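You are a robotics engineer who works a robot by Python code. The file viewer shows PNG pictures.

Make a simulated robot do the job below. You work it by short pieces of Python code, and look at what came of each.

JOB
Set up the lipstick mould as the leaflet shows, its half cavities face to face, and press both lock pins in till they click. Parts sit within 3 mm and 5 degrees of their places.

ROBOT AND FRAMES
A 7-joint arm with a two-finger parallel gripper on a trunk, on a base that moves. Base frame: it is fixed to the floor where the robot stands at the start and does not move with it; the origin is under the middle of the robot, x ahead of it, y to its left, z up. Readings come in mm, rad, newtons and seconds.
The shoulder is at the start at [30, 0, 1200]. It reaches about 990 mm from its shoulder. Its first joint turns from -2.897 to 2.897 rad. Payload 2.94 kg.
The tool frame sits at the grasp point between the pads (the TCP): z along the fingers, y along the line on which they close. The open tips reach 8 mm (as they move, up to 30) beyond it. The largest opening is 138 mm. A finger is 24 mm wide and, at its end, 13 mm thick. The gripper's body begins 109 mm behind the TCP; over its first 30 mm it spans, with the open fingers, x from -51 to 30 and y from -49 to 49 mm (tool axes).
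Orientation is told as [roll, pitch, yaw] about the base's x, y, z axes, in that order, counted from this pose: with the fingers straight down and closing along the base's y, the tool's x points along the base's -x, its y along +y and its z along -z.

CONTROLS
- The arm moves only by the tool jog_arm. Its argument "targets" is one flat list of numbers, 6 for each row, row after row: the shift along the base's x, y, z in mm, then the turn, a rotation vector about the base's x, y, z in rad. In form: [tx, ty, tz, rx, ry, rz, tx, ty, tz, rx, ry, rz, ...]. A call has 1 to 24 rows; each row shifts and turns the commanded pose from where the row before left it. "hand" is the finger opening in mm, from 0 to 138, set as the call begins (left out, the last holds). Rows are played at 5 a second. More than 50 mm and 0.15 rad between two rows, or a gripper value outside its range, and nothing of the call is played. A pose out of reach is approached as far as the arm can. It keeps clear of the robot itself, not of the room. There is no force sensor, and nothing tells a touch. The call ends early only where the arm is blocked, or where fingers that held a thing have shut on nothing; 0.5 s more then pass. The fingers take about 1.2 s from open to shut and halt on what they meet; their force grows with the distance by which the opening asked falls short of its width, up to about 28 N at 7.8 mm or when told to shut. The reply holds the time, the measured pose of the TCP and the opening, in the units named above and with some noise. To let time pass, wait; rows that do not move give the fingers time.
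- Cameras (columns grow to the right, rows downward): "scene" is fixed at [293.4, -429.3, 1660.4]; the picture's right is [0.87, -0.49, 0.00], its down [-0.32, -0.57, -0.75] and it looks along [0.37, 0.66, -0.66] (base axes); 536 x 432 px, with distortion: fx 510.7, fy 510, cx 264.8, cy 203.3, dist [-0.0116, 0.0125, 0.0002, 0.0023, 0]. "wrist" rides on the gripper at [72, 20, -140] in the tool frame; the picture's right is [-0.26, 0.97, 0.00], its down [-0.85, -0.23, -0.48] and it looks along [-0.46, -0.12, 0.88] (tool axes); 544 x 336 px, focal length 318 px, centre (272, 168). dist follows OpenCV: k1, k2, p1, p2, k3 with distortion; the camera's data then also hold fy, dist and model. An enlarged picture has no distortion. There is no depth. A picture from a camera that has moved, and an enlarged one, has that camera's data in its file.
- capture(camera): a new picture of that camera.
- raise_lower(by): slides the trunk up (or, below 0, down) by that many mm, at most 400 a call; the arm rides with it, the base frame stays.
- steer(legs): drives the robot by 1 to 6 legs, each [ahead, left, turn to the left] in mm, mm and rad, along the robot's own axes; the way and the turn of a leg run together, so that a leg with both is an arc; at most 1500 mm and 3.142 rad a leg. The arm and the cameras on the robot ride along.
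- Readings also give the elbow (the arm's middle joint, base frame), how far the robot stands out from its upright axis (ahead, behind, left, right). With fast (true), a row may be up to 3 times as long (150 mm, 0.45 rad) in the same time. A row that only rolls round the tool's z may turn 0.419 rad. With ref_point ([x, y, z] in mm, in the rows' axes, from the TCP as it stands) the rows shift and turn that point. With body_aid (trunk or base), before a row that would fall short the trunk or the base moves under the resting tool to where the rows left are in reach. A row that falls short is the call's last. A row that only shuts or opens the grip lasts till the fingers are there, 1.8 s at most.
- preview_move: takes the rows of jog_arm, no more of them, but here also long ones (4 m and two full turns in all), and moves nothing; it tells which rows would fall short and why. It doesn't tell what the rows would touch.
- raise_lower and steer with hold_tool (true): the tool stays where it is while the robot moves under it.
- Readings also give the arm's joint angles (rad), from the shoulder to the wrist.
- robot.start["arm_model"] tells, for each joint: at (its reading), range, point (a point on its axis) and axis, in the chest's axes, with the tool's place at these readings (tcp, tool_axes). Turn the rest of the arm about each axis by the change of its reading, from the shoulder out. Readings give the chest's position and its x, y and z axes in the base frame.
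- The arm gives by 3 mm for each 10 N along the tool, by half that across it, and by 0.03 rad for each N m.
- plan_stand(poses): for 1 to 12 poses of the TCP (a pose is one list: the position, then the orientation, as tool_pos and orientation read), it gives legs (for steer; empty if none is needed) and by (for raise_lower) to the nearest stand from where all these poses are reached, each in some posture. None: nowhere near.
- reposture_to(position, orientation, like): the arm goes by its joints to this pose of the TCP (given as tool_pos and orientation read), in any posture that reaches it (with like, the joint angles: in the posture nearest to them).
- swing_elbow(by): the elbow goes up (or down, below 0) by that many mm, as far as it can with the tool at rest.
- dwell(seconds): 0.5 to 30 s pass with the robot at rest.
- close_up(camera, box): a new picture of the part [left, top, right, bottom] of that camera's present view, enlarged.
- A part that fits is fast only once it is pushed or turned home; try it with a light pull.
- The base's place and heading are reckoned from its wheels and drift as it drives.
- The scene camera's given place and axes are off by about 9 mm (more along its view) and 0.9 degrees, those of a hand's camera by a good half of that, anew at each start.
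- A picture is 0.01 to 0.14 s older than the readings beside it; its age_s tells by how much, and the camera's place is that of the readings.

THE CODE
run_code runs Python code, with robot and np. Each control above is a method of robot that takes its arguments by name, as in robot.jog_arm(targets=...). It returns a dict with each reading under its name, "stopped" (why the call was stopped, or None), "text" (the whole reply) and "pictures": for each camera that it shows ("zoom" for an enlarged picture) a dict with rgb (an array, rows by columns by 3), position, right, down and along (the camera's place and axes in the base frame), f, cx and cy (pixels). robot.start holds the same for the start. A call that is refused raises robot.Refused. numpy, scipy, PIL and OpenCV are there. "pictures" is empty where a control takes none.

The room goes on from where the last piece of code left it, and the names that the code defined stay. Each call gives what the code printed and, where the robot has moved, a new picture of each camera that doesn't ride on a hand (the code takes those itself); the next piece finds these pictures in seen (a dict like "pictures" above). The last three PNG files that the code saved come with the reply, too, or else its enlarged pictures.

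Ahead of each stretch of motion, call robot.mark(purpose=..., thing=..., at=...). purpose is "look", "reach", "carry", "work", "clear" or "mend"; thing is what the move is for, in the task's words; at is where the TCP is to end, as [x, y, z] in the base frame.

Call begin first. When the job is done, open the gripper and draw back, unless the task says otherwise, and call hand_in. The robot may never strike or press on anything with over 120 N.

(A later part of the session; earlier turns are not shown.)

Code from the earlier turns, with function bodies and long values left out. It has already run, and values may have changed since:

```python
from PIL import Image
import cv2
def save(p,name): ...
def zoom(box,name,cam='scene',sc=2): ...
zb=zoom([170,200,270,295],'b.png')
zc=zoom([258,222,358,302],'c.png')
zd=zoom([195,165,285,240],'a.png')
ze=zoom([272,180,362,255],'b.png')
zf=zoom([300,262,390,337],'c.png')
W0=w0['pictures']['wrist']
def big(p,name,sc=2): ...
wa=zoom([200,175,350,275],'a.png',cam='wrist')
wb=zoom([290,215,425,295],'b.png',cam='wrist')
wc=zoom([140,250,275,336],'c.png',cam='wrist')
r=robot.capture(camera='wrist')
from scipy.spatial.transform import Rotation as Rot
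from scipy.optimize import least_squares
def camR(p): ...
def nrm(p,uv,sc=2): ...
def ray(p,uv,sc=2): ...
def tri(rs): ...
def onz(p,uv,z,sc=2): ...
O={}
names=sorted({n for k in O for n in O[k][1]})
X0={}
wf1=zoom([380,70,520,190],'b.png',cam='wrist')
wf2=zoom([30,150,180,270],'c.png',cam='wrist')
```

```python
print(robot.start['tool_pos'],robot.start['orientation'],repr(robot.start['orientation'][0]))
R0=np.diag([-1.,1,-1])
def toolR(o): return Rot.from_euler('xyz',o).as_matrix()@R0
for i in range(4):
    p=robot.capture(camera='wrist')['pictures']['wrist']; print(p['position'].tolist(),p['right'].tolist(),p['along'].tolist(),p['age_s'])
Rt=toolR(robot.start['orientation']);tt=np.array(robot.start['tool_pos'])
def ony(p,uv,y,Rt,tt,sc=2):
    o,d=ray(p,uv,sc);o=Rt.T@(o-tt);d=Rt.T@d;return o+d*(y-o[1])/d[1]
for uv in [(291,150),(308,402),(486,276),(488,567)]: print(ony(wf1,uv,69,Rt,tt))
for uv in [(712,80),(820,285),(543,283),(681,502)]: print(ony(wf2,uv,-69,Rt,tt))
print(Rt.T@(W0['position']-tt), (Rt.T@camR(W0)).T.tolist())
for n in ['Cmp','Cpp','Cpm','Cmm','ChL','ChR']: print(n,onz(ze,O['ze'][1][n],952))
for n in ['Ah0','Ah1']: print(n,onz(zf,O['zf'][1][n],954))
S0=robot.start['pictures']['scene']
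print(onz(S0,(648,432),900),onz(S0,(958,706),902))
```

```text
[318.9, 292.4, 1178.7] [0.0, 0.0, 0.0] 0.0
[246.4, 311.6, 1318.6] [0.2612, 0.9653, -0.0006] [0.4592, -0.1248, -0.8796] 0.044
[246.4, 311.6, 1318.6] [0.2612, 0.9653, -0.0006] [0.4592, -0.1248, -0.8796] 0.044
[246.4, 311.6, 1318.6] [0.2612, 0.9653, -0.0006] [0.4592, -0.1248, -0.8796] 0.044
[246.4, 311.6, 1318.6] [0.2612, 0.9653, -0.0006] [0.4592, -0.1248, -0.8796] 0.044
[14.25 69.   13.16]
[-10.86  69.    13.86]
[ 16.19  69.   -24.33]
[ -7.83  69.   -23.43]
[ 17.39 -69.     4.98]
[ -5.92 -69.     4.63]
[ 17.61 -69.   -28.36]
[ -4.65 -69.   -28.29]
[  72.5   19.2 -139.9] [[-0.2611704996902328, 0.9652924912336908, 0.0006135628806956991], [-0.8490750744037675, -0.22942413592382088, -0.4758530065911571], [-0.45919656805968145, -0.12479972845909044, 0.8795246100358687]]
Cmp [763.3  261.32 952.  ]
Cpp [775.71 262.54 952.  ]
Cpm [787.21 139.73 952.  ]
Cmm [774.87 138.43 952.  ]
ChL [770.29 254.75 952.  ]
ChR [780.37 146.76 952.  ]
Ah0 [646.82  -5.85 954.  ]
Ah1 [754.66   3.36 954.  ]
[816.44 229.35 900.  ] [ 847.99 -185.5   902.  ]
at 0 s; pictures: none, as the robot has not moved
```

```python
ang=np.arctan2(0.26117,0.96529); tl=np.arctan2(0.47585,0.87952)
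r_=np.array([-np.sin(ang),np.cos(ang),0]); a_=np.array([-np.cos(ang)*np.sin(tl),-np.sin(ang)*np.sin(tl),np.cos(tl)]); d_=np.cross(a_,r_)
RTC=np.array([r_,d_,a_]).T; TTC=np.array([72.4,19.6,-140.])
PAR={};PRI={}
def par(n,v,sig=None,mu=None):
    PAR[n]=np.atleast_1d(np.array(v,float))
    if sig is not None: PRI[n]=(PAR[n].copy() if mu is None else np.array(mu,float),np.array(sig,float)*np.ones(len(PAR[n])))
par('scene',[0]*6,[6,6,10,.01,.01,.01]); par('wrist',[0]*6,[3.5,3.5,5,.006,.006,.006])
DIM=dict(z0=907,BL=98,BW=41.5,BT=10,PW=24,PY0=68.5,PY1=88.5,PH=55,HY=78.7,RX=17.7,RY=55.2,RH=41,PL=63,H=45,tO=6.2,tM=10.7,ho=0,TL=93,TW=27.5,TH=14,fa=12,fb=11.5,fz=-26,pinH=40)
for k,v in DIM.items(): par(k,v,30)
par('ft',8,0.7); par('fy',69,0.4)
par('base',[559,234,.06]);par('A0',[699,-2,np.pi/2+.08]);par('M0',[663,127,.17]);par('C0',[775,200,.09]);par('T0',[665,351,.06]);par('P10',[712,105,0],[50,50,.01]);par('P20',[715,55,0],[50,50,.01])
sg={'m':-1,'p':1,'L':1,'R':-1}
def local(n,P):
    g=lambda k:P[k][0]
    b=n.endswith('_b'); n=n[:-2] if b else n
    c=n[0]
    if c in 'LR':
        s=sg[c]
        if n[1]=='h': return [0,s*g('HY'),g('PH')]
        return [sg[n[1]]*g('PW'), s*(g('PY1') if sg[n[2]]==s else g('PY0')), g('BT') if b else g('PH')]
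    if c=='B': return [sg[n[1]]*g('BW'),sg[n[2]]*g('BL'),0 if b else g('BT')]
    if c=='r': return [(int(n[2])-1)*g('RX'),sg[n[1]]*g('RY'),g('BT') if b else g('RH')]
    if c in 'ACM':   # cavities of A and C on local +x
        z=0 if b else g('H')
        if n[1]=='h': return [0 if c=='M' else g('ho'),sg[n[2]]*g('RY'),z]
        return [sg[n[1]]*g('tM' if c=='M' else 'tO'),sg[n[2]]*g('PL'),z]
    if c=='T':
        z=0 if b else g('TH')
        if n[1]=='h': return [0,sg[n[2]]*g('HY'),z]
        return [sg[n[1]]*g('TW'),sg[n[2]]*g('TL'),z]
    if c=='P': return [0,0,g('pinH')]
    if c=='F': # F x y t/b
        return [sg[n[1]]*g('fa' if n[3]=='t' else 'fb'),sg[n[2]]*g('fy'),g('ft' if n[3]=='t' else 'fz')]
POSE={}  # id -> (R,t) measured tool pose
def addpose(i,pic):
    R=camR(pic)@RTC.T; t=np.array(pic['position'])-R@TTC
    POSE[i]=(R,t); par('n_'+i,[0]*6,[.3,.3,.3,.0007,.0007,.0007])
def rv(v): return cv2.Rodrigues(np.array(v,float))[0]
def toolT(i,P):
    R,t=POSE[i];n=P['n_'+i];return rv(n[3:])@R,t+n[:3]
SR=camR(S0);ST=np.array(S0['position'])
def camT(cam,P):
    if cam=='scene': s=P['scene'];return SR@rv(s[3:]),ST+SR@s[:3]
    R,t=toolT(cam,P);w=P['wrist'];return R@RTC@rv(w[3:]),t+R@(TTC+RTC@w[:3])
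def frameT(fr,P):
    if isinstance(fr,tuple):
        R,t=toolT(fr[1],P)
        if fr[0] is None: return R,t
        g=P[fr[0]];return R@GR[fr[0]]@rv(g[3:]),t+R@g[:3]
    q=P[fr]
    if len(q)==6: return rv([0,0,q[5]])@rv([q[3],q[4],0]),q[:3]
    return rv([0,0,q[2]]),np.array([q[0],q[1],P['z0'][0]])
GR={}
CUR=dict(L='base',R='base',B='base',r='base',A='A0',M='M0',C='C0',T='T0',P1='P10',P2='P20')
OBS=[]
def fr_of(n,cam=None):
    if n[0]=='F': return (None,cam)
    return CUR[n[:2] if n[0]=='P' else n[0]]
def add(cam,pic,pts,sig=1.5,sc=2,tag=''):
    for n,uv in pts.items():
        OBS.append(dict(cam=cam,n=n,fr=fr_of(n,cam),m=nrm(pic,uv,sc)[:2],w=pic['f']*sc/sig,tag=tag))
def resid(P):
    cc={};ff={};out=[]
    for o in OBS:
        if o['cam'] not in cc: cc[o['cam']]=camT(o['cam'],P)
        if o['fr'] not in ff: ff[o['fr']]=frameT(o['fr'],P)
        Rc,tc=cc[o['cam']];R,t=ff[o['fr']]
        x=Rc.T@(R@local(o['n'],P)+t-tc)
        out.append((x[:2]/x[2]-o['m'])*o['w'])
    return np.array(out)
def solve(show=2.5,only=None):
    global SD
    ks=list(PAR) if only is None else only
    ix=np.cumsum([0]+[len(PAR[k]) for k in ks])
    def un(x):
        P=dict(PAR);P.update({k:x[ix[i]:ix[i+1]] for i,k in enumerate(ks)});return P
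    def f(x):
        P=un(x);return np.concatenate([resid(P).ravel()]+[(P[k]-PRI[k][0])/PRI[k][1] for k in ks if k in PRI])
    s=least_squares(f,np.concatenate([PAR[k] for k in ks]),loss='soft_l1',f_scale=2,x_scale='jac',max_nfev=25,ftol=1e-5)
    PAR.update({k:v.copy() for k,v in un(s.x).items()})
    sd=np.sqrt(np.diag(np.linalg.pinv(s.jac.T@s.jac)));SD={k:sd[ix[i]:ix[i+1]] for i,k in enumerate(ks)}
    r=resid(PAR);print('rms',np.sqrt((r**2).mean()),len(r))
    for o,e in zip(OBS,r):
        if np.abs(e).max()>show: print('  out',o['cam'],o['tag'],o['n'],e)
def rep(*ks):
    for k in ks: print(k,np.array2string(PAR[k],precision=4),'+-',np.array2string(SD.get(k,np.zeros(1)),precision=4))
# A is turned +90: local x = world y, local y = world -x
ren=dict(Amp='App',Amm='Amp',Apm='Amm',App='Apm',Ah0='AhL',Ah1='AhR',Amm_b='Amp_b',Amp_b='App_b',Apm_b='Amm_b')
addpose('w0',W0)
for k,(p,d) in O.items():
    add('scene' if k[0]=='z' else 'w0',p,{ren.get(n,n):v for n,v in d.items() if n[0]!='H'},tag=k)
add('w0',wf1,dict(Fppt=(291,150),Fmpt=(308,402),Fppb=(486,276),Fmpb=(488,567)),sig=7)
add('w0',wf2,dict(Fpmt=(712,80),Fmmt=(820,285),Fpmb=(543,283),Fmmb=(681,502)),sig=7)
import time;t0=time.time();solve();print(time.time()-t0)
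rep(*PAR)
```

```text
rms 0.46761530868855894 106
0.624690055847168
scene [-4.4976  3.6272 -5.0461  0.0051 -0.0012  0.0016] +- [4.47   2.6098 7.6824 0.0017 0.0024 0.0022]
wrist [ 1.5452  4.6351  2.9167  0.0069  0.0036 -0.0004] +- [0.4271 0.5871 1.2541 0.0024 0.0021 0.0025]
z0 [908.1062] +- [4.6786]
BL [96.9736] +- [1.0431]
BW [41.1558] +- [0.4614]
BT [11.1429] +- [0.4036]
PW [23.783] +- [0.2711]
PY0 [67.7925] +- [0.7321]
PY1 [87.282] +- [0.9362]
PH [56.5882] +- [0.7435]
HY [77.5869] +- [0.8378]
RX [17.6298] +- [0.2343]
RY [54.5966] +- [0.5856]
RH [42.0915] +- [0.6146]
PL [62.3798] +- [0.6682]
H [44.3646] +- [0.5061]
tO [6.1581] +- [0.0986]
tM [10.6747] +- [0.1523]
ho [0.0441] +- [0.1505]
TL [91.0172] +- [0.9832]
TW [27.4312] +- [0.314]
TH [14.2592] +- [0.2584]
fa [11.8253] +- [0.3754]
fb [11.4642] +- [0.3245]
fz [-25.5051] +- [1.0142]
pinH [38.3486] +- [0.5043]
ft [8.0057] +- [0.691]
fy [69.0263] +- [0.3917]
base [555.1844 237.5065   0.0736] +- [3.2722 1.1844 0.003 ]
A0 [697.154    2.1644   1.6562] +- [4.7525 3.5617 0.0036]
M0 [660.5922 131.2385   0.1814] +- [4.3634 2.267  0.0033]
C0 [771.6003 204.6427   0.0904] +- [5.5544 1.8843 0.0035]
T0 [660.2038 352.7724   0.0726] +- [4.4302 1.2742 0.0031]
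P10 [709.2462 109.6514  -0.    ] +- [4.8812 2.5497 0.01  ]
P20 [712.8519  59.8246   0.    ] +- [4.9183 3.0228 0.01  ]
n_w0 [0.0138 0.0023 0.0035 0.     0.     0.0001] +- [0.2999 0.2999 0.2998 0.0007 0.0007 0.0007]
at 0 s; pictures: none, as the robot has not moved
```

```python
poses=[[697,2,960,0,0,.085],[697,2,1060,0,0,.085],[573,239,965,0,0,1.644],[661,131,965,0,0,1.752],[772,205,965,0,0,1.661],[772,205,1050,0,0,1.661],[660,353,935,0,0,1.644],[660,353,1030,0,0,1.644],[713,60,955,0,0,1.644],[537,236,965,0,0,1.644]]
print(robot.plan_stand(poses=poses)['text'])
for p in poses: print(p, robot.plan_stand(poses=[p])['text'].replace('\n',' '))
am=robot.start['arm_model'];pt=np.array(am['point']);ax=np.array(am['axis'])
def fk(q):
    R=np.eye(3);t=np.zeros(3);pts=[]
    for i in range(7):
        pts.append(R@pt[i]+t)
        Ri=rv(ax[i]/np.linalg.norm(ax[i])*(q[i]-am['at'][i]));t=t+R@(pt[i]-Ri@pt[i]);R=R@Ri
    return R@np.array(am['tool_axes']).T,R@am['tcp']+t,np.array(pts)
for q4 in [.035,.3,.5,.8,1.0]:
    q=list(am['at']);q[3]=q4;print(q4,np.linalg.norm(fk(q)[2][5]-pt[1]))
print('handle',tri([ray(S0,(307,589)),ray(W0,(578,221))]),tri([ray(S0,(392,724)),ray(W0,(366,292))]))
print('edge',onz(S0,(530,860),902),onz(S0,(240,425),902),onz(W0,(600,268),902))
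print('trolley',tri([ray(S0,(190,385)),ray(W0,(1088,200))]),onz(S0,(190,385),850),onz(S0,(245,700),0))
```

```text
legs: [[150.0, 150.0, 0.0]]
by: 0.0
[697, 2, 960, 0, 0, 0.085] legs: [[150.0, 0.0, 0.0]] by: 0.0
[697, 2, 1060, 0, 0, 0.085] legs: [[150.0, 0.0, 0.0]] by: 0.0
[573, 239, 965, 0, 0, 1.644] legs: [[75.0, 0.0, 0.0]] by: 0.0
[661, 131, 965, 0, 0, 1.752] legs: [[75.0, 0.0, 0.0]] by: 0.0
[772, 205, 965, 0, 0, 1.661] legs: [[150.0, 150.0, 0.0]] by: 0.0
[772, 205, 1050, 0, 0, 1.661] legs: [[150.0, 150.0, 0.0]] by: 0.0
[660, 353, 935, 0, 0, 1.644] legs: [[150.0, 75.0, 0.0]] by: 0.0
[660, 353, 1030, 0, 0, 1.644] legs: [[150.0, 75.0, 0.0]] by: 0.0
[713, 60, 955, 0, 0, 1.644] legs: [[150.0, 0.0, 0.0]] by: 0.0
[537, 236, 965, 0, 0, 1.644] legs: [] by: 0.0
0.035 711.1428000065874
0.3 712.302757262475
0.5 704.904309576209
0.8 680.6457658399654
1.0 655.9352839121448
handle (array([425.39, 295.18, 791.65]), [np.float64(4.5493425581393785), np.float64(4.549342558139218)]) (array([437.48,  95.93, 799.44]), [np.float64(4.70083163886785), np.float64(4.700831638867883)])
edge [ 468.13 -121.38  902.  ] [428.26 459.9  902.  ] [421.59 304.84 902.  ]
trolley (array([423.28, 594.28, 906.75]), [np.float64(34.82395887968441), np.float64(34.823958879684554)]) [406.3  623.51 850.  ] [362.44 767.68   0.  ]
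at 0 s; pictures: scene
```

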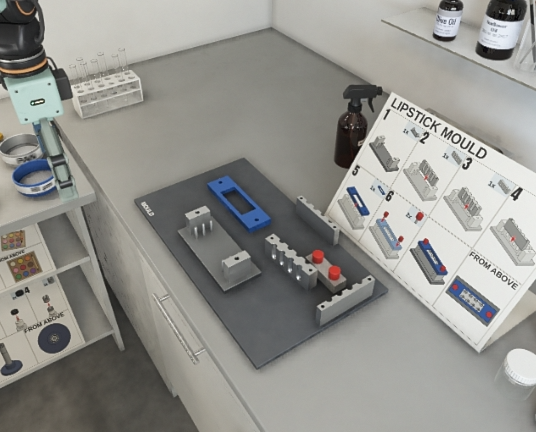

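```python
cur=np.array([318.6,292.6,1178.9])
for tgt,yaw in [([620,55,965],1.66),([650,55,965],1.66),([680,55,965],1.66),([710,55,965],1.66),([660,55,1060],1.66),([590,-150,965],.085),([550,210,935],1.65),([420,90,965],1.65)]:
    print(tgt,robot.preview_move(targets=list(np.array(tgt)-cur)+[0,0,yaw])['text'].replace('\n',' | '))
def cray(cam,p,uv,sc=2):
    R,t=camT(cam,PAR);d=R@nrm(p,uv,sc);return t,d/np.linalg.norm(d)
def conz(cam,p,uv,z,sc=2):
    o,d=cray(cam,p,uv,sc);return o+d*(z-o[2])/d[2]
print('handle',tri([cray('scene',S0,(307,589)),cray('w0',W0,(578,221))]),tri([cray('scene',S0,(392,724)),cray('w0',W0,(366,292))]))
print('edge',conz('w0',W0,(300,370),902),conz('w0',W0,(800,214),902),conz('scene',S0,(530,860),902))
print('door corner',conz('w0',W0,(666,82),100),conz('w0',W0,(255,222),100))
print('trolley',conz('w0',W0,(976,113),850))
```

```text
[620, 55, 965] every row is in reach
[650, 55, 965] every row is in reach
[680, 55, 965] every row is in reach
[710, 55, 965] every row is in reach
[660, 55, 1060] every row is in reach
[590, -150, 965] every row is in reach
[550, 210, 935] every row is in reach
[420, 90, 965] every row is in reach
handle (array([422.38, 297.67, 796.85]), [np.float64(1.2027463112014394), np.float64(1.2027463112014276)]) (array([435.36, 100.1 , 800.64]), [np.float64(0.9713527207106497), np.float64(0.9713527207107376)])
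edge [446.17  67.74 902.  ] [421.22 446.05 902.  ] [ 462.35 -119.49  902.  ]
door corner [437.75 491.31 100.  ] [ 482.7  -340.09  100.  ]
trolley [400.35 588.32 850.  ]
at 0 s; pictures: scene
```

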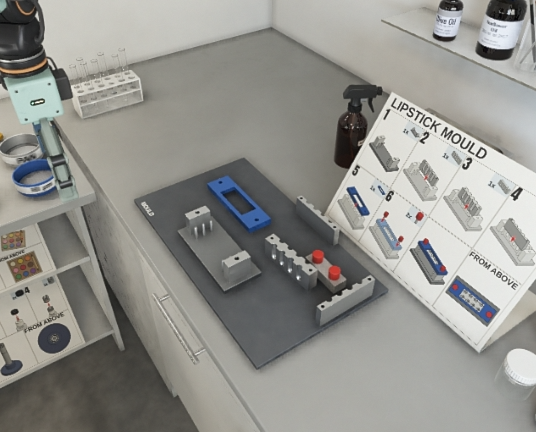

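```python
robot.mark(purpose='reach',thing='first outer mould plate',at=[697,2,965])
r=robot.steer(legs=[[105,100,0]]);print(r['text'])
LAST=r
```

```text
t: 1.8
tool_pos: [421.4, 388.7, 1179.0]
orientation: [0.0, 0.0, 0.0]
width: 138.1
joint angles: [-0.105, 0.15, 0.757, 1.852, -0.112, 1.182, 0.897]
elbow: [205.1, 126.2, 1551.7]
trunk travel left (down, up): [-421.0, 33.0]
robot x, y, heading: [104.9, 99.5, 0.008]
stands out: [370.0, 283.0, 386.0, 283.0]
chest position: [102.7, 96.2, 1201.0]
chest axes: [[1.0, -0.0003, -0.0002], [0.0003, 1.0, -0.0001], [0.0002, 0.0001, 1.0]]
at 2 s; pictures: scene
```

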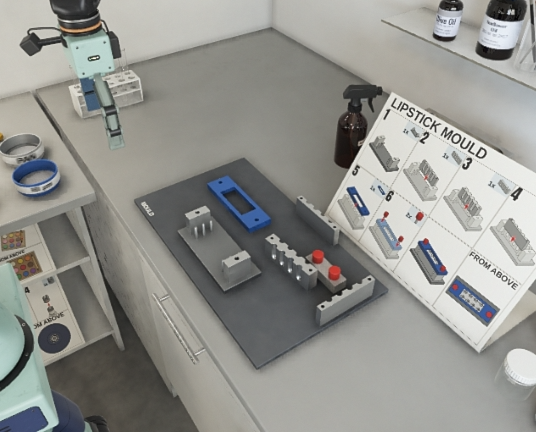

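```python
from scipy.ndimage import map_coordinates, gaussian_filter
def world(n,cam=None,P=None):
    P=P or PAR;R,t=frameT(fr_of(n,cam),P);return R@local(n,P)+t
def proj(cam,pic,X):
    R,t=camT(cam,PAR);x=(np.atleast_2d(X)-t)@R
    return np.squeeze(x[:,:2]/x[:,2:]*pic['f']+[pic['cx'],pic['cy']])
FULL={'scene':S0,'w0':W0}
def newpose(i,r=None):
    p=robot.capture(camera='wrist')['pictures']['wrist'];FULL[i]=p;addpose(i,p)
    r=r or LAST
    print(i,'cam-derived tool',POSE[i][1],np.round(Rot.from_matrix(POSE[i][0]@R0).as_euler('xyz'),4).tolist(),'read',r['tool_pos'],r['orientation'],r['width'])
    return p
def view(cam,pts,m=8):
    X=np.array([world(n,cam) if isinstance(n,str) else n for n in pts]);uv=np.atleast_2d(proj(cam,FULL[cam],X))
    H,W=FULL[cam]['rgb'].shape[:2]
    lo=uv.min(0)-m;hi=uv.max(0)+m;c=(lo+hi)/2;s=max((hi-lo)[0]/W,(hi-lo)[1]/H,1/6);s=min(s,1);h=np.array([W,H])*s/2
    c=np.clip(c,h,np.array([W,H])-h)
    return robot.close_up(camera='scene' if cam=='scene' else 'wrist',box=[int(round(v)) for v in [*(c-h),*(c+h)]])['pictures']['zoom']
def gray(p): return np.asarray(p['rgb'],float).max(2)
def hole(cam,pic,n,rad=3.6,search=6):
    X=world(n,cam);R,t=frameT(fr_of(n,cam),PAR);c=proj(cam,pic,X)
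    J=np.array([proj(cam,pic,X+R[:,0])-c,proj(cam,pic,X+R[:,1])-c]).T
    g=gaussian_filter(gray(pic),.6);H,W=g.shape
    th=np.linspace(0,2*np.pi,32,endpoint=False);U=np.c_[np.cos(th),np.sin(th)];D=U@J.T
    S=lambda q:map_coordinates(g,[q[...,1]-.5,q[...,0]-.5],order=1,mode='nearest')
    gs=np.arange(-search,search+.01,.4);C=c+np.array([[a,b] for a in gs for b in gs])@J.T
    sc=np.percentile(S(C[:,None]+D*(rad+.9))-S(C[:,None]+D*(rad-.9)),20,axis=1)
    k=sc.argmax();c=C[k]
    if sc[k]<15 or not(5<c[0]<W-5 and 5<c[1]<H-5): return None
    for it in range(2):
        rr=np.arange(rad-1.3,rad+1.3,.04);v=S(c+D[:,None]*rr[None,:,None])
        mid=(v[:,:5].mean(1)+v[:,-5:].mean(1))/2
        re=rr[0]+(v<mid[:,None]).sum(1)*.04
        A=np.c_[U,np.ones(32)];w=np.ones(32)
        for j in range(5):
            s=np.linalg.lstsq(A*w[:,None],re*w,rcond=None)[0];w=1/np.sqrt(1+((A@s-re)/.1)**2)
        c=c+J@s[:2];rad=s[2]
    return c,rad
def addholes(cam,pic,ns,search=6,sig=.5):
    for n in ns:
        h=hole(cam,pic,n,4.4 if n[0] in 'LRT' else 3.6,search)
        if h is None: print('  no',n);continue
        print('  ',cam,n,'off px',h[0]-proj(cam,pic,world(n,cam)),'r %.2f'%h[1])
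        add(cam,pic,{n:h[0]},sig=sig,sc=1,tag='h');pic.setdefault('marks',[]).append(h[0])
def edge(cam,pic,n1,n2,srch=3,f0=.1,f1=.9,minfrac=.4):
    a=proj(cam,pic,world(n1,cam));b=proj(cam,pic,world(n2,cam));L=np.linalg.norm(b-a)
    if L<14: return None
    u=(b-a)/L;nn=np.array([-u[1],u[0]]);im=gaussian_filter(np.asarray(pic['rgb'],float),(.7,.7,0));H,W=im.shape[:2]
    s=np.arange(f0*L,f1*L,1.5);q=a+s[:,None]*u
    ok=(q[:,0]>4)&(q[:,0]<W-4)&(q[:,1]>4)&(q[:,1]<H-4);s=s[ok];q=q[ok]
    if len(s)<7: return None
    d=np.arange(-srch-.5,srch+.51,.1);Q=q[:,None]+d[None,:,None]*nn
    v=np.stack([map_coordinates(im[...,k],[Q[...,1]-.5,Q[...,0]-.5],order=3,mode='nearest') for k in range(3)],-1)
    gm=np.linalg.norm(v[:,10:]-v[:,:-10],axis=2)/1.73;dd=d[5:-5]
    k=gm.argmax(1);e=dd[k];good=(gm.max(1)>4)&(k>0)&(k<len(dd)-1)
    if good.sum()<6: return None
    n0=len(s);s=s[good];e=e[good];best=None;rng=np.random.default_rng(0)
    for it in range(80):
        i,j=rng.choice(len(s),2,replace=False);m=(e[j]-e[i])/(s[j]-s[i])
        if abs(m)>.05: continue
        inl=np.abs(e[i]+m*(s-s[i])-e)<.35
        if best is None or inl.sum()>best.sum(): best=inl
    if best is None or best.sum()<max(6,minfrac*n0): return None
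    c=np.polyfit(s[best],e[best],1);ss=np.percentile(s[best],[12,88])
    return [a+x*u+np.polyval(c,x)*nn for x in ss]
def addedges(cam,pic,es,srch=3,sig=.6):
    k=0
    for e in es:
        r=edge(cam,pic,e[0],e[1],srch,*e[2:])
        if r is None: continue
        k+=1
        for q in r:
            OBS.append(dict(cam=cam,n=e[0],n2=e[1],fr=fr_of(e[0],cam),m=nrm(pic,q,1)[:2],w=pic['f']/sig,tag='e'+e[1]));pic.setdefault('marks',[]).append(q)
    print('  edges',cam,k,'of',len(es))
def resid(P):
    cc={};ff={};ll={};N=len(OBS)
    for o in OBS:
        if o['cam'] not in cc: cc[o['cam']]=camT(o['cam'],P)
        key=(o['cam'],o['fr'])
        if key not in ff:
            R,t=frameT(o['fr'],P);Rc,tc=cc[o['cam']];ff[key]=np.c_[Rc.T@R,Rc.T@(t-tc)]
        if o['n'] not in ll: ll[o['n']]=list(local(o['n'],P))+[1.]
        if 'n2' in o and o['n2'] not in ll: ll[o['n2']]=list(local(o['n2'],P))+[1.]
    T=np.array([ff[(o['cam'],o['fr'])] for o in OBS])
    a=np.einsum('nij,nj->ni',T,np.array([ll[o['n']] for o in OBS]));b=np.einsum('nij,nj->ni',T,np.array([ll[o.get('n2',o['n'])] for o in OBS]))
    a=a[:,:2]/a[:,2:];b=b[:,:2]/b[:,2:];m=np.array([o['m'] for o in OBS]);w=np.array([o['w'] for o in OBS]);ie=np.array(['n2' in o for o in OBS])
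    r=a-m;u=b-a;u/=np.linalg.norm(u,axis=1)[:,None]+1e-12
    re=np.c_[r[:,0]*u[:,1]-r[:,1]*u[:,0],np.zeros(N)]
    return np.where(ie[:,None],re,r)*w[:,None]
def ring(c,b=''): return [(c+'mm'+b,c+'mp'+b),(c+'mp'+b,c+'pp'+b),(c+'pp'+b,c+'pm'+b),(c+'pm'+b,c+'mm'+b)]
def boxedges(c,cam,vert=True,bottom=False):
    R,t=frameT(fr_of(c+'mm',cam),PAR);o=R.T@(camT(cam,PAR)[1]-t)
    lo=np.array(local(c+'mm',PAR));hi=np.array(local(c+'pp',PAR))
    vx={'m':o[0]<lo[0],'p':o[0]>hi[0]};vy={'m':o[1]<lo[1],'p':o[1]>hi[1]}
    es=[]
    for e in ring(c):
        if c in 'ACM' and e[0][1]==e[1][1]:
            es+=[e+(.015,.17),e+(.83,.985)]
        else: es.append(e)
    if vert: es+=[(c+x+y,c+x+y+'_b') for x in 'mp' for y in 'mp' if vx[x] or vy[y]]
    if bottom:
        es+=[(c+x+'m_b',c+x+'p_b') for x in 'mp' if vx[x]]+[(c+'m'+y+'_b',c+'p'+y+'_b') for y in 'mp' if vy[y]]
    return es
def corners(c): return [c+x+y+b for x in 'mp' for y in 'mp' for b in ('','_b')]
def overlay(cam,pic,name,parts='LRBACMT',rods=True,sc=2):
    im=cv2.resize(np.asarray(pic['rgb']).astype('uint8'),None,fx=sc,fy=sc,interpolation=cv2.INTER_CUBIC)
    F=lambda q:tuple(int(np.clip(v,-1e6,1e6)) for v in np.round((q*sc-.5)*16))
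    for c in parts:
        for e in boxedges(c,cam,True,True):
            cv2.line(im,F(proj(cam,pic,world(e[0],cam))),F(proj(cam,pic,world(e[1],cam))),(0,255,0),1,cv2.LINE_AA,4)
    if rods:
        for n in ['rL0','rL1','rL2','rR0','rR1','rR2','P1','P2']: cv2.circle(im,F(proj(cam,pic,world(n,cam))),32,(0,255,255),1,cv2.LINE_AA,4)
    for q in pic.get('marks',[]): cv2.circle(im,F(q),32,(255,0,0),-1,cv2.LINE_AA,4)
    Image.fromarray(im).save(name)
PRI['n_w0']=(np.zeros(6),np.array([4,4,.4,.0007,.0007,.008]))
for p,hs,cs in [(zb,['Lh','Rh'],'LRB'),(zc,['MhL','MhR'],'M'),(zd,['ThL','ThR'],'T'),(ze,['ChL','ChR'],'C'),(zf,['AhL','AhR'],'A')]:
    addholes('scene',p,hs,2)
    for c in cs: addedges('scene',p,boxedges(c,'scene'))
p=newpose('w1')
v1=view('w1',corners('B')+corners('L')+corners('R'));v2=view('w1',corners('T'));v3=view('w1',corners('A')+corners('M'))
addholes('w1',v1,['Lh','Rh'],10);addholes('w1',v2,['ThL','ThR'],10);addholes('w1',v3,['MhL','MhR','AhL'],10)
solve();rep('wrist','scene','z0','base','n_w0')
overlay('w1',v1,'a.png');overlay('scene',zb,'b.png');overlay('w1',p,'c.png')
```

```text
scene Lh off px [-0.1   0.28] r 4.26
   scene Rh off px [-0.3   0.26] r 4.29
  edges scene 7 of 7
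  edges scene 7 of 7
  edges scene 4 of 7
   scene MhL off px [-0.12 -0.23] r 3.32
   scene MhR off px [0.22 0.17] r 3.31
  edges scene 9 of 9
   scene ThL off px [-0.38  0.17] r 4.48
   scene ThR off px [0.1  0.09] r 4.51
  edges scene 7 of 7
   scene ChL off px [-0.21 -0.18] r 3.37
   scene ChR off px [-0.08  0.12] r 3.34
  edges scene 9 of 9
   scene AhL off px [-0.09  0.18] r 3.35
   scene AhR off px [-0.15  0.16] r 3.33
  edges scene 9 of 9
w1 cam-derived tool [ 422.63  390.03 1178.88] [0.0001, -0.0011, -0.0011] read [421.4, 388.7, 1179.0] [0.0, 0.0, 0.0] 138.1
   w1 Lh off px [2.01 4.25] r 4.24
  no Rh
   w1 ThL off px [1.85 5.32] r 4.46
   w1 ThR off px [1.51 4.88] r 4.44
   w1 MhL off px [1.75 3.68] r 3.14
   w1 MhR off px [1.45 3.19] r 3.12
  no AhL
rms 0.4967432642860122 225
wrist [ 1.5119  4.3959  2.9442  0.0054  0.0039 -0.0002] +- [0.3969 0.5491 1.2543 0.002  0.0019 0.0024]
scene [-4.0658  3.0979 -4.4966  0.0058  0.0004  0.0014] +- [3.8271 2.8209 7.6088 0.0014 0.0023 0.0021]
z0 [908.7826] +- [4.0459]
base [557.6215 237.6832   0.0721] +- [1.9928 1.6958 0.003 ]
n_w0 [ 1.8937  0.5371  0.1923  0.     -0.0002 -0.0011] +- [1.0972 1.0524 0.3447 0.0006 0.0007 0.0013]
at 2 s; pictures: a.png, b.png, c.png
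```

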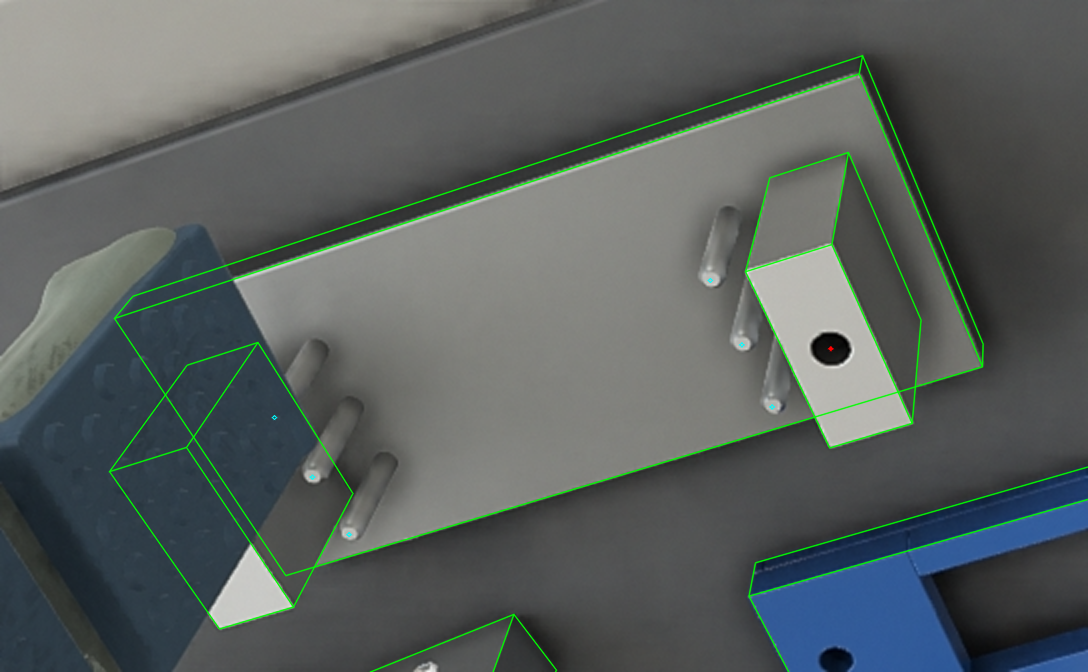

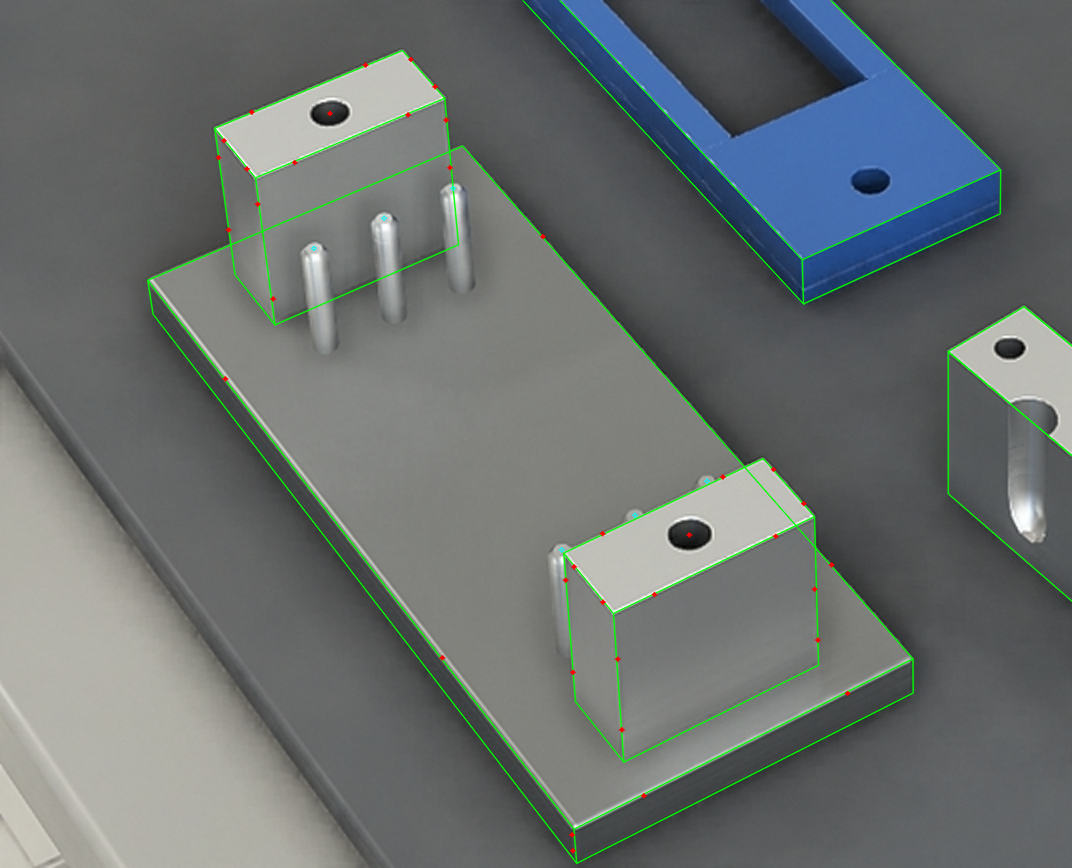

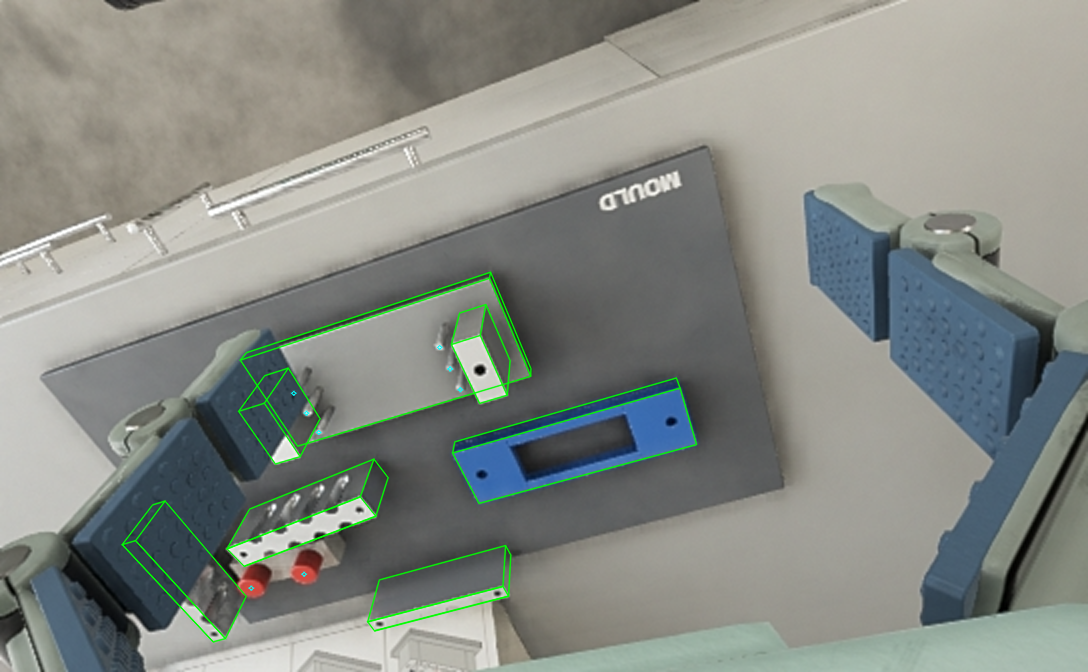

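```python
CMD=dict(p=np.array([422.0,389.3,1178.9]),R=np.eye(3))
def rows_to(wps,step=40,rstep=.13,blend=25):
    # wps: list of (pos, yaw or rotation matrix); smooth path with rounded corners, eased ends
    Ps=[CMD['p']]+[np.array(w[0],float) for w in wps]
    Vs=[np.zeros(3)]+[Rot.from_matrix((rv([0,0,w[1]]) if np.isscalar(w[1]) else w[1])@CMD['R'].T).as_rotvec() for w in wps]
    Q=[np.r_[p,v] for p,v in zip(Ps,Vs)];path=[Q[0]]
    for i in range(1,len(Q)-1):
        l0=np.linalg.norm((Q[i]-Q[i-1])[:3]);l1=np.linalg.norm((Q[i+1]-Q[i])[:3])
        a=Q[i]+(Q[i-1]-Q[i])*min(.5,blend/max(l0,1e-6));b=Q[i]+(Q[i+1]-Q[i])*min(.5,blend/max(l1,1e-6))
        path+=[(1-t)**2*a+2*t*(1-t)*Q[i]+t*t*b for t in np.linspace(0,1,12)]
    path=np.array(path+[Q[-1]]);d=np.diff(path,axis=0)
    s=np.r_[0,np.cumsum(np.maximum(np.linalg.norm(d[:,:3],axis=1)/step,np.linalg.norm(d[:,3:],axis=1)/rstep)+1e-9)]
    n=1
    while True:
        w=np.minimum(1,np.minimum(np.arange(1,n+1),np.arange(n,0,-1))*.4) if n>2 else np.ones(n)*.6
        if w.sum()>=s[-1]: break
        n+=1
    ss=np.r_[0,np.cumsum(w)]/w.sum()*s[-1]
    K=np.array([np.interp(ss,s,path[:,j]) for j in range(6)]).T
    rows=[np.r_[K[i+1,:3]-K[i,:3],Rot.from_matrix(rv(K[i+1,3:])@rv(K[i,3:]).T).as_rotvec()] for i in range(n)]
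    return np.array(rows),Ps[-1],rv(Vs[-1])@CMD['R']
def brief(r): print('t',r['t'],'pos',r['tool_pos'],'ori',r['orientation'],'w',r['width'],'stopped',r['stopped'],'| cmd',CMD['p'],np.round(Rot.from_matrix(CMD['R']).as_euler('xyz'),4).tolist())
def go(wps,hand=None,**k):
    global LAST
    rows,p,R=rows_to(wps,**k);assert len(rows)<=24,len(rows)
    kw={} if hand is None else dict(hand=hand)
    LAST=robot.jog_arm(targets=[float(v) for v in rows.ravel()],**kw)
    CMD['p']=p;CMD['R']=R;brief(LAST)
    if LAST['stopped']: print(LAST['text'])
    return LAST
def grip(w):
    global LAST
    LAST=robot.jog_arm(targets=[0]*6,hand=w);brief(LAST);return LAST
a=PAR['A0'];print(a)
robot.mark(purpose='reach',thing='first outer mould plate',at=[a[0],a[1],962])
r=go([([a[0],a[1],1012],a[2]-np.pi/2)],hand=34,step=46);print(r['text'])
p=newpose('w2');overlay('w2',p,'a.png',parts='AMC');big(p,'b.png')
```

```text
[699.37   2.19   1.66]
t 4.8 pos [697.7, 2.7, 1011.4] ori [0.001, 0.0, 0.082] w 34.2 stopped None | cmd [ 699.37    2.19 1012.  ] [0.0, 0.0, 0.0851]
t: 4.8
tool_pos: [697.7, 2.7, 1011.4]
orientation: [0.001, 0.0, 0.082]
width: 34.2
joint angles: [0.426, 0.75, 0.398, 1.44, -0.316, 1.014, -0.04]
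elbow: [382.4, -2.2, 1442.9]
joints allow a turn about the tool's z of: [3.84, -3.316]
trunk travel left (down, up): [-421.0, 33.0]
robot x, y, heading: [105.2, 99.9, 0.008]
stands out: [647.0, 283.0, 283.0, 283.0]
chest position: [102.9, 96.5, 1200.9]
chest axes: [[1.0, -0.0003, 0.0001], [0.0003, 1.0, -0.0001], [-0.0001, 0.0001, 1.0]]
w2 cam-derived tool [ 698.47    2.49 1011.11] [-0.0004, 0.0, 0.0827] read [697.7, 2.7, 1011.4] [0.001, 0.0, 0.082] 34.2
at 5 s; pictures: scene, a.png, b.png
```

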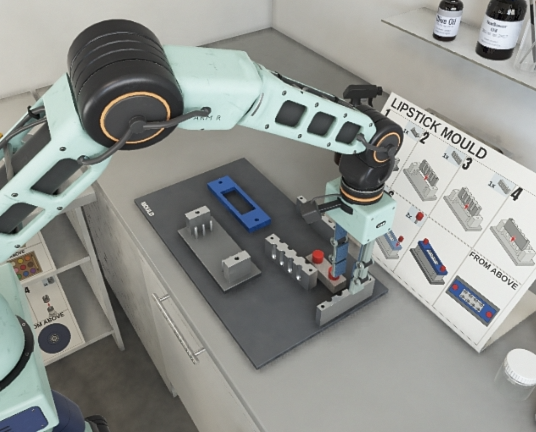

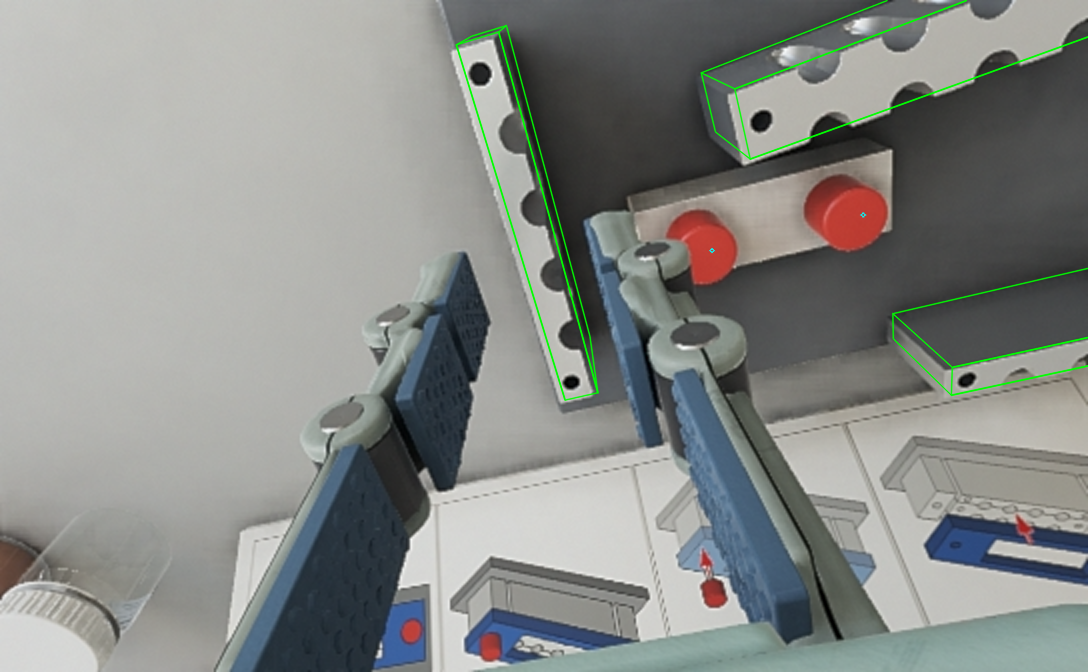

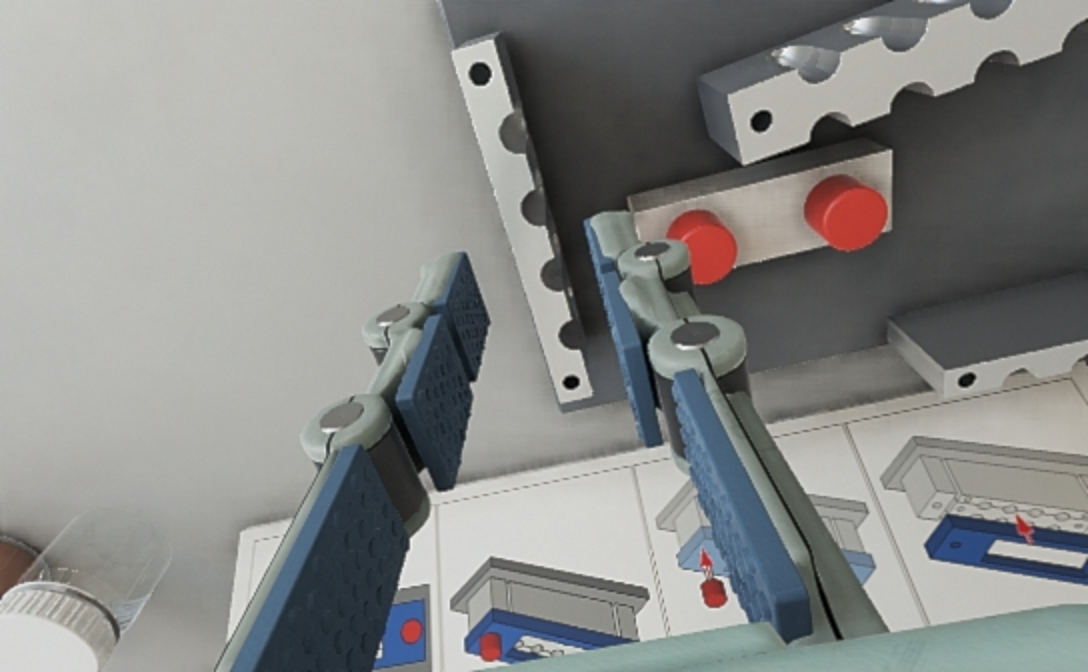

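```python
def mixpose(i,r=None):
    r=r or LAST;R,t=POSE[i];R2=toolR(r['orientation'])
    POSE[i]=(rv(.5*Rot.from_matrix(R2@R.T).as_rotvec())@R,(t+np.array(r['tool_pos']))/2)
    PRI['n_'+i]=(np.zeros(6),np.array([.45,.45,.35,.0008,.0008,.0008]))
mixpose('w2');mixpose('w1',dict(orientation=[0,0,0],tool_pos=[421.4,388.7,1179.0]))
v1=view('w2',corners('A'));v2=view('w2',['MhR','P1','P2','ChR','Cmm_b','Mmm_b'],12)
addholes('w2',v1,['AhL','AhR']);addholes('w2',v2,['MhR','ChR'])
solve()
addedges('w2',v1,boxedges('A','w2',False),2)
addedges('w2',v2,[('Mmm','Mpm'),('Mmm','Mmm_b'),('Mmm_b','Mpm_b'),('Cmm','Cmp'),('Cmm','Cmm_b'),('Cmm_b','Cpm_b')],2)
solve();rep('wrist','scene','z0','base','A0','RY','H','PL','tO')
f1=zoom([200,95,350,190],'a.png',cam='wrist');f2=zoom([310,225,400,298],'b.png');overlay('w2',v2,'c.png',parts='MC')
```

```text
w2 AhL off px [-4.61  4.11] r 3.26
   w2 AhR off px [-3.9   2.12] r 3.17
   w2 MhR off px [-6.33  4.61] r 3.27
   w2 ChR off px [-6.15  3.01] r 3.22
rms 0.4948861308299778 229
  edges w2 6 of 6
  edges w2 6 of 6
rms 0.4765162994580145 253
wrist [ 1.4476  4.2563  2.9435  0.0045  0.0043 -0.0009] +- [0.2912 0.4932 1.2553 0.0013 0.0011 0.0014]
scene [-2.3142  4.0207 -8.4359  0.0057  0.      0.0006] +- [1.3731 1.47   1.6393 0.0011 0.0013 0.001 ]
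z0 [907.4571] +- [1.3587]
base [558.1177 236.5232   0.0731] +- [0.6499 0.4478 0.0016]
A0 [700.6924   0.2084   1.6569] +- [0.6967 0.5174 0.0017]
RY [54.8686] +- [0.0926]
H [44.4684] +- [0.1458]
PL [62.7696] +- [0.1034]
tO [6.3154] +- [0.0385]
at 5 s; pictures: a.png, b.png, c.png
```

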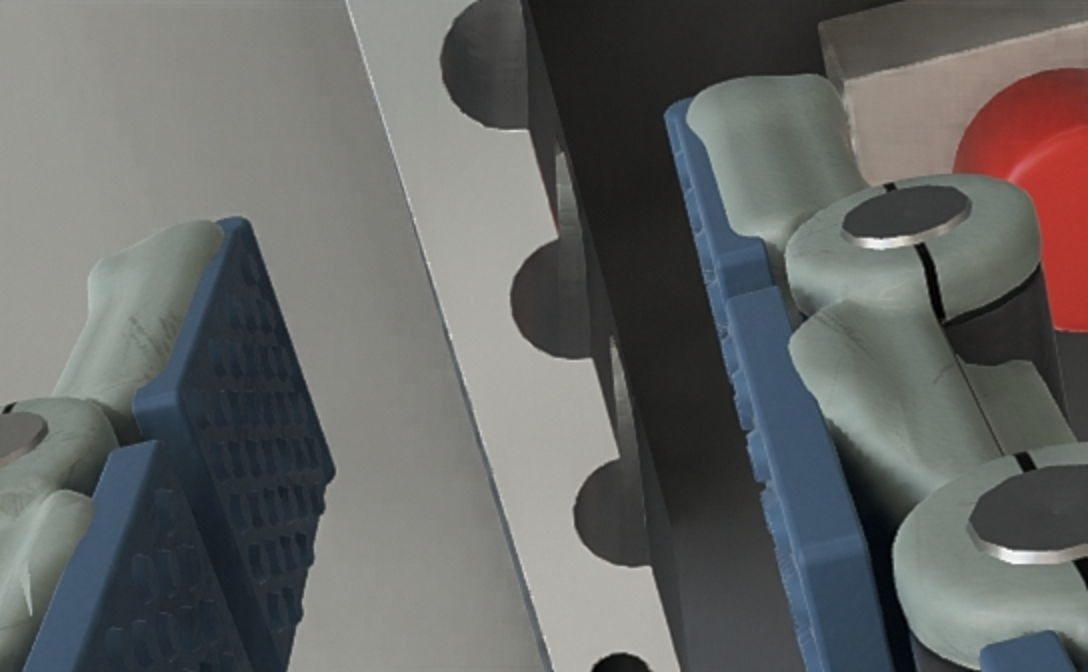

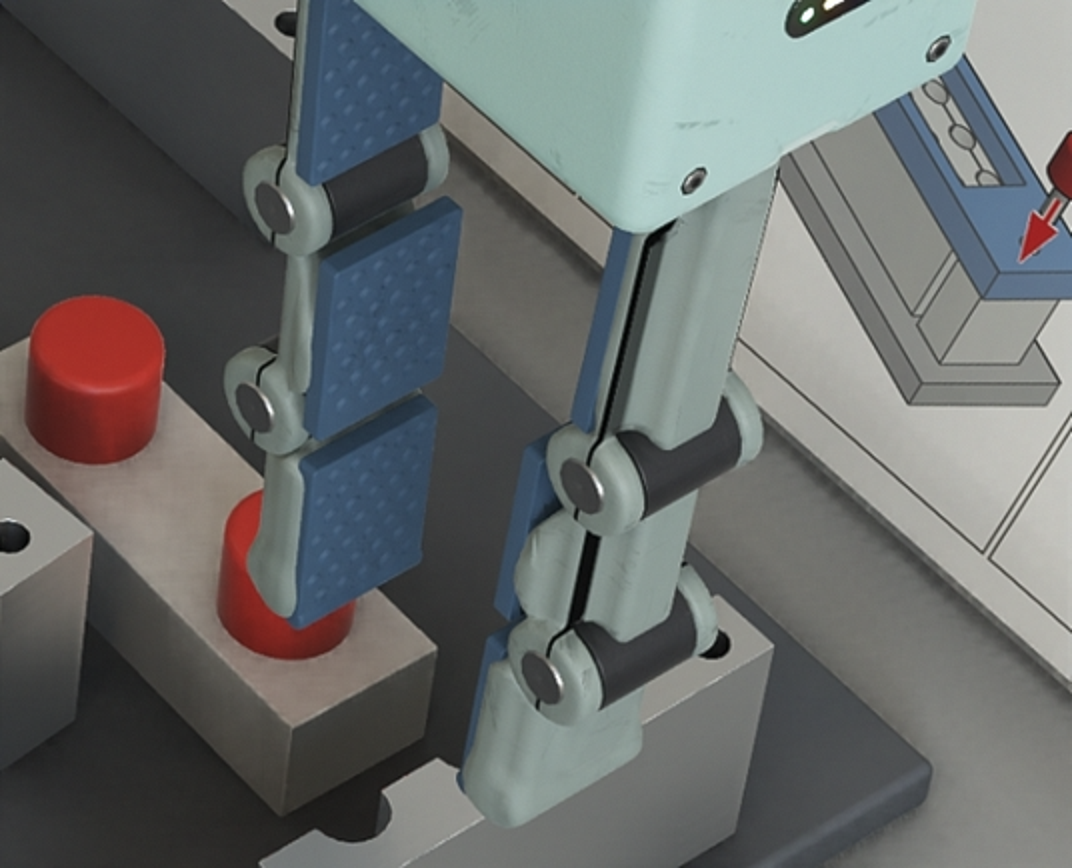

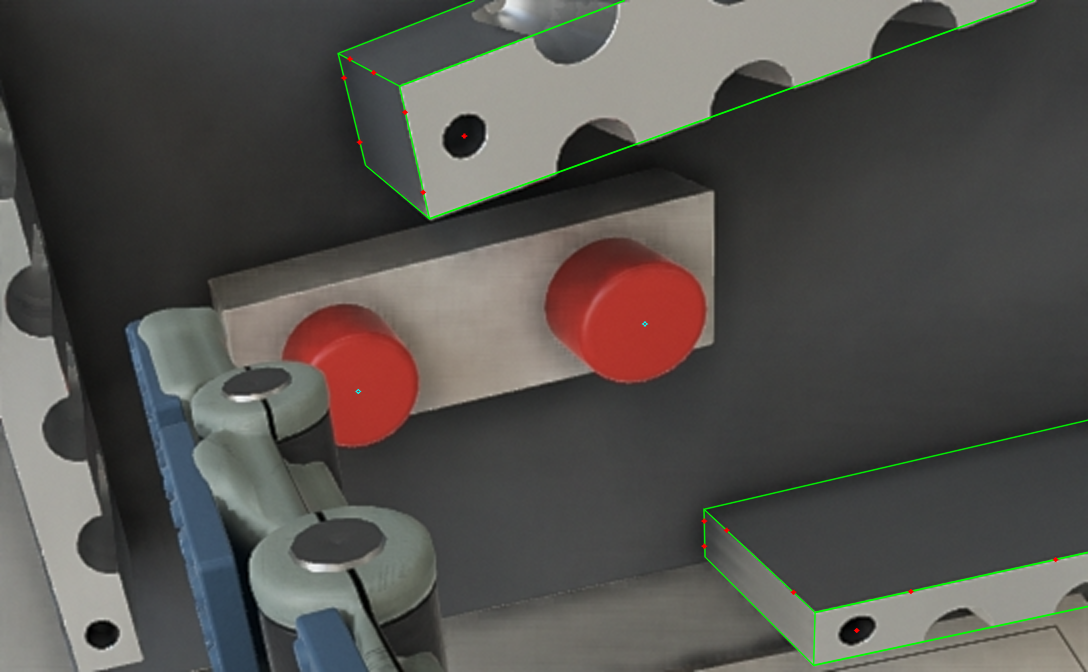

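```python
def intool(X,i): R,t=toolT(i,PAR);return R.T@(X-t)
for nm,u,v in [('tip+',(666,108),(302,629)),('padtop+',(719,253),(313,463)),('knuckle+',(906,211),(253,405)),('knuckle2+',(1052,507),(274,207)),('tip-',(243,218),(457,779))]:
    X,e=tri([cray('w2',f1,u),cray('scene',f2,v)]);print(nm,intool(X,'w2'),np.array(e))
def tplane(cam,i,p,uv,axis,val,sc=2):
    R,t=toolT(i,PAR);o,d=cray(cam,p,uv,sc);o=R.T@(o-t);d=R.T@d;return o+d*(val-o[axis])/d[axis]
print(tplane('w2','w2',f1,(245,218),1,-17.1),tplane('w2','w2',f1,(337,474),1,-17.1),tplane('w2','w2',f1,(666,108),0,11.9))
print(tplane('scene','w2',f2,(302,629),1,17.1),tplane('scene','w2',f2,(421,565),1,17.1))
for nm,u,v in [('Hmm',(222,311),(818,694)),('Hmp',(713,190),(507,380))]:
    print(nm,tri([cray('w2',v2,u),cray('scene',zc,v)]))
rep('P10','P20','pinH','ft','fz')
```

```text
tip+ [11.03 16.81 30.32] [0.17 0.17]
padtop+ [12.04 18.38 -4.68] [0.43 0.43]
knuckle+ [13.02 30.4  -6.97] [0.09 0.09]
knuckle2+ [ 12.95  31.14 -46.73] [0.12 0.12]
tip- [ 11.24 -17.8   29.75] [0.07 0.07]
[ 12.04 -17.1   27.39] [-12.07 -17.1   28.72] [11.9  16.92 28.17]
[10.51 17.1  30.86] [-12.7   17.1   31.52]
Hmm (array([702.84,  37.17, 929.05]), [np.float64(0.0859366310413974), np.float64(0.08593663104146895)])
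Hmp (array([696.79, 126.69, 928.25]), [np.float64(0.12775619559982088), np.float64(0.1277561956000694)])
P10 [712.8293 108.0276  -0.    ] +- [0.7371 0.5354 0.01  ]
P20 [716.4442  57.9905   0.    ] +- [0.7447 0.55   0.01  ]
pinH [38.5654] +- [0.2947]
ft [8.0065] +- [0.6909]
fz [-25.4347] +- [1.0165]
at 5 s; pictures: none, as the robot has not moved
```

```python
def cmd_for(i,p,R):
    # command that brings the true tool (estimated at pose i) to p,R (R: turn from the fingers-down pose)
    Rt,t=toolT(i,PAR);R=rv([0,0,R]) if np.isscalar(R) else R
    return CMD['p']+np.array(p)-t, R@(Rt@R0).T@CMD['R']
a=PAR['A0'];top=PAR['z0'][0]+PAR['H'][0]
tg=cmd_for('w2',[a[0],a[1],top+10],a[2]-np.pi/2)
robot.mark(purpose='reach',thing='first outer mould plate',at=[a[0],a[1],top+10])
go([tg],step=25);grip(0)
p=newpose('w3');mixpose('w3')
v1=view('w3',corners('A'));overlay('w3',v1,'a.png',parts='A',rods=False)
s1=view('scene',corners('A'),12);overlay('scene',s1,'b.png',parts='A',rods=False)
```

```text
t 6.0 pos [701.6, -0.6, 963.4] ori [-0.001, -0.002, 0.082] w 34.2 stopped None | cmd [702.07  -0.22 962.75] [-0.0002, -0.0, 0.0886]
t 6.8 pos [701.7, -0.5, 963.5] ori [-0.003, -0.001, 0.09] w 12.9 stopped None | cmd [702.07  -0.22 962.75] [-0.0002, -0.0, 0.0886]
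w3 cam-derived tool [702.8    0.13 962.08] [-0.0016, -0.0007, 0.0907] read [701.7, -0.5, 963.5] [-0.003, -0.001, 0.09] 12.9
at 7 s; pictures: scene, a.png, b.png
```

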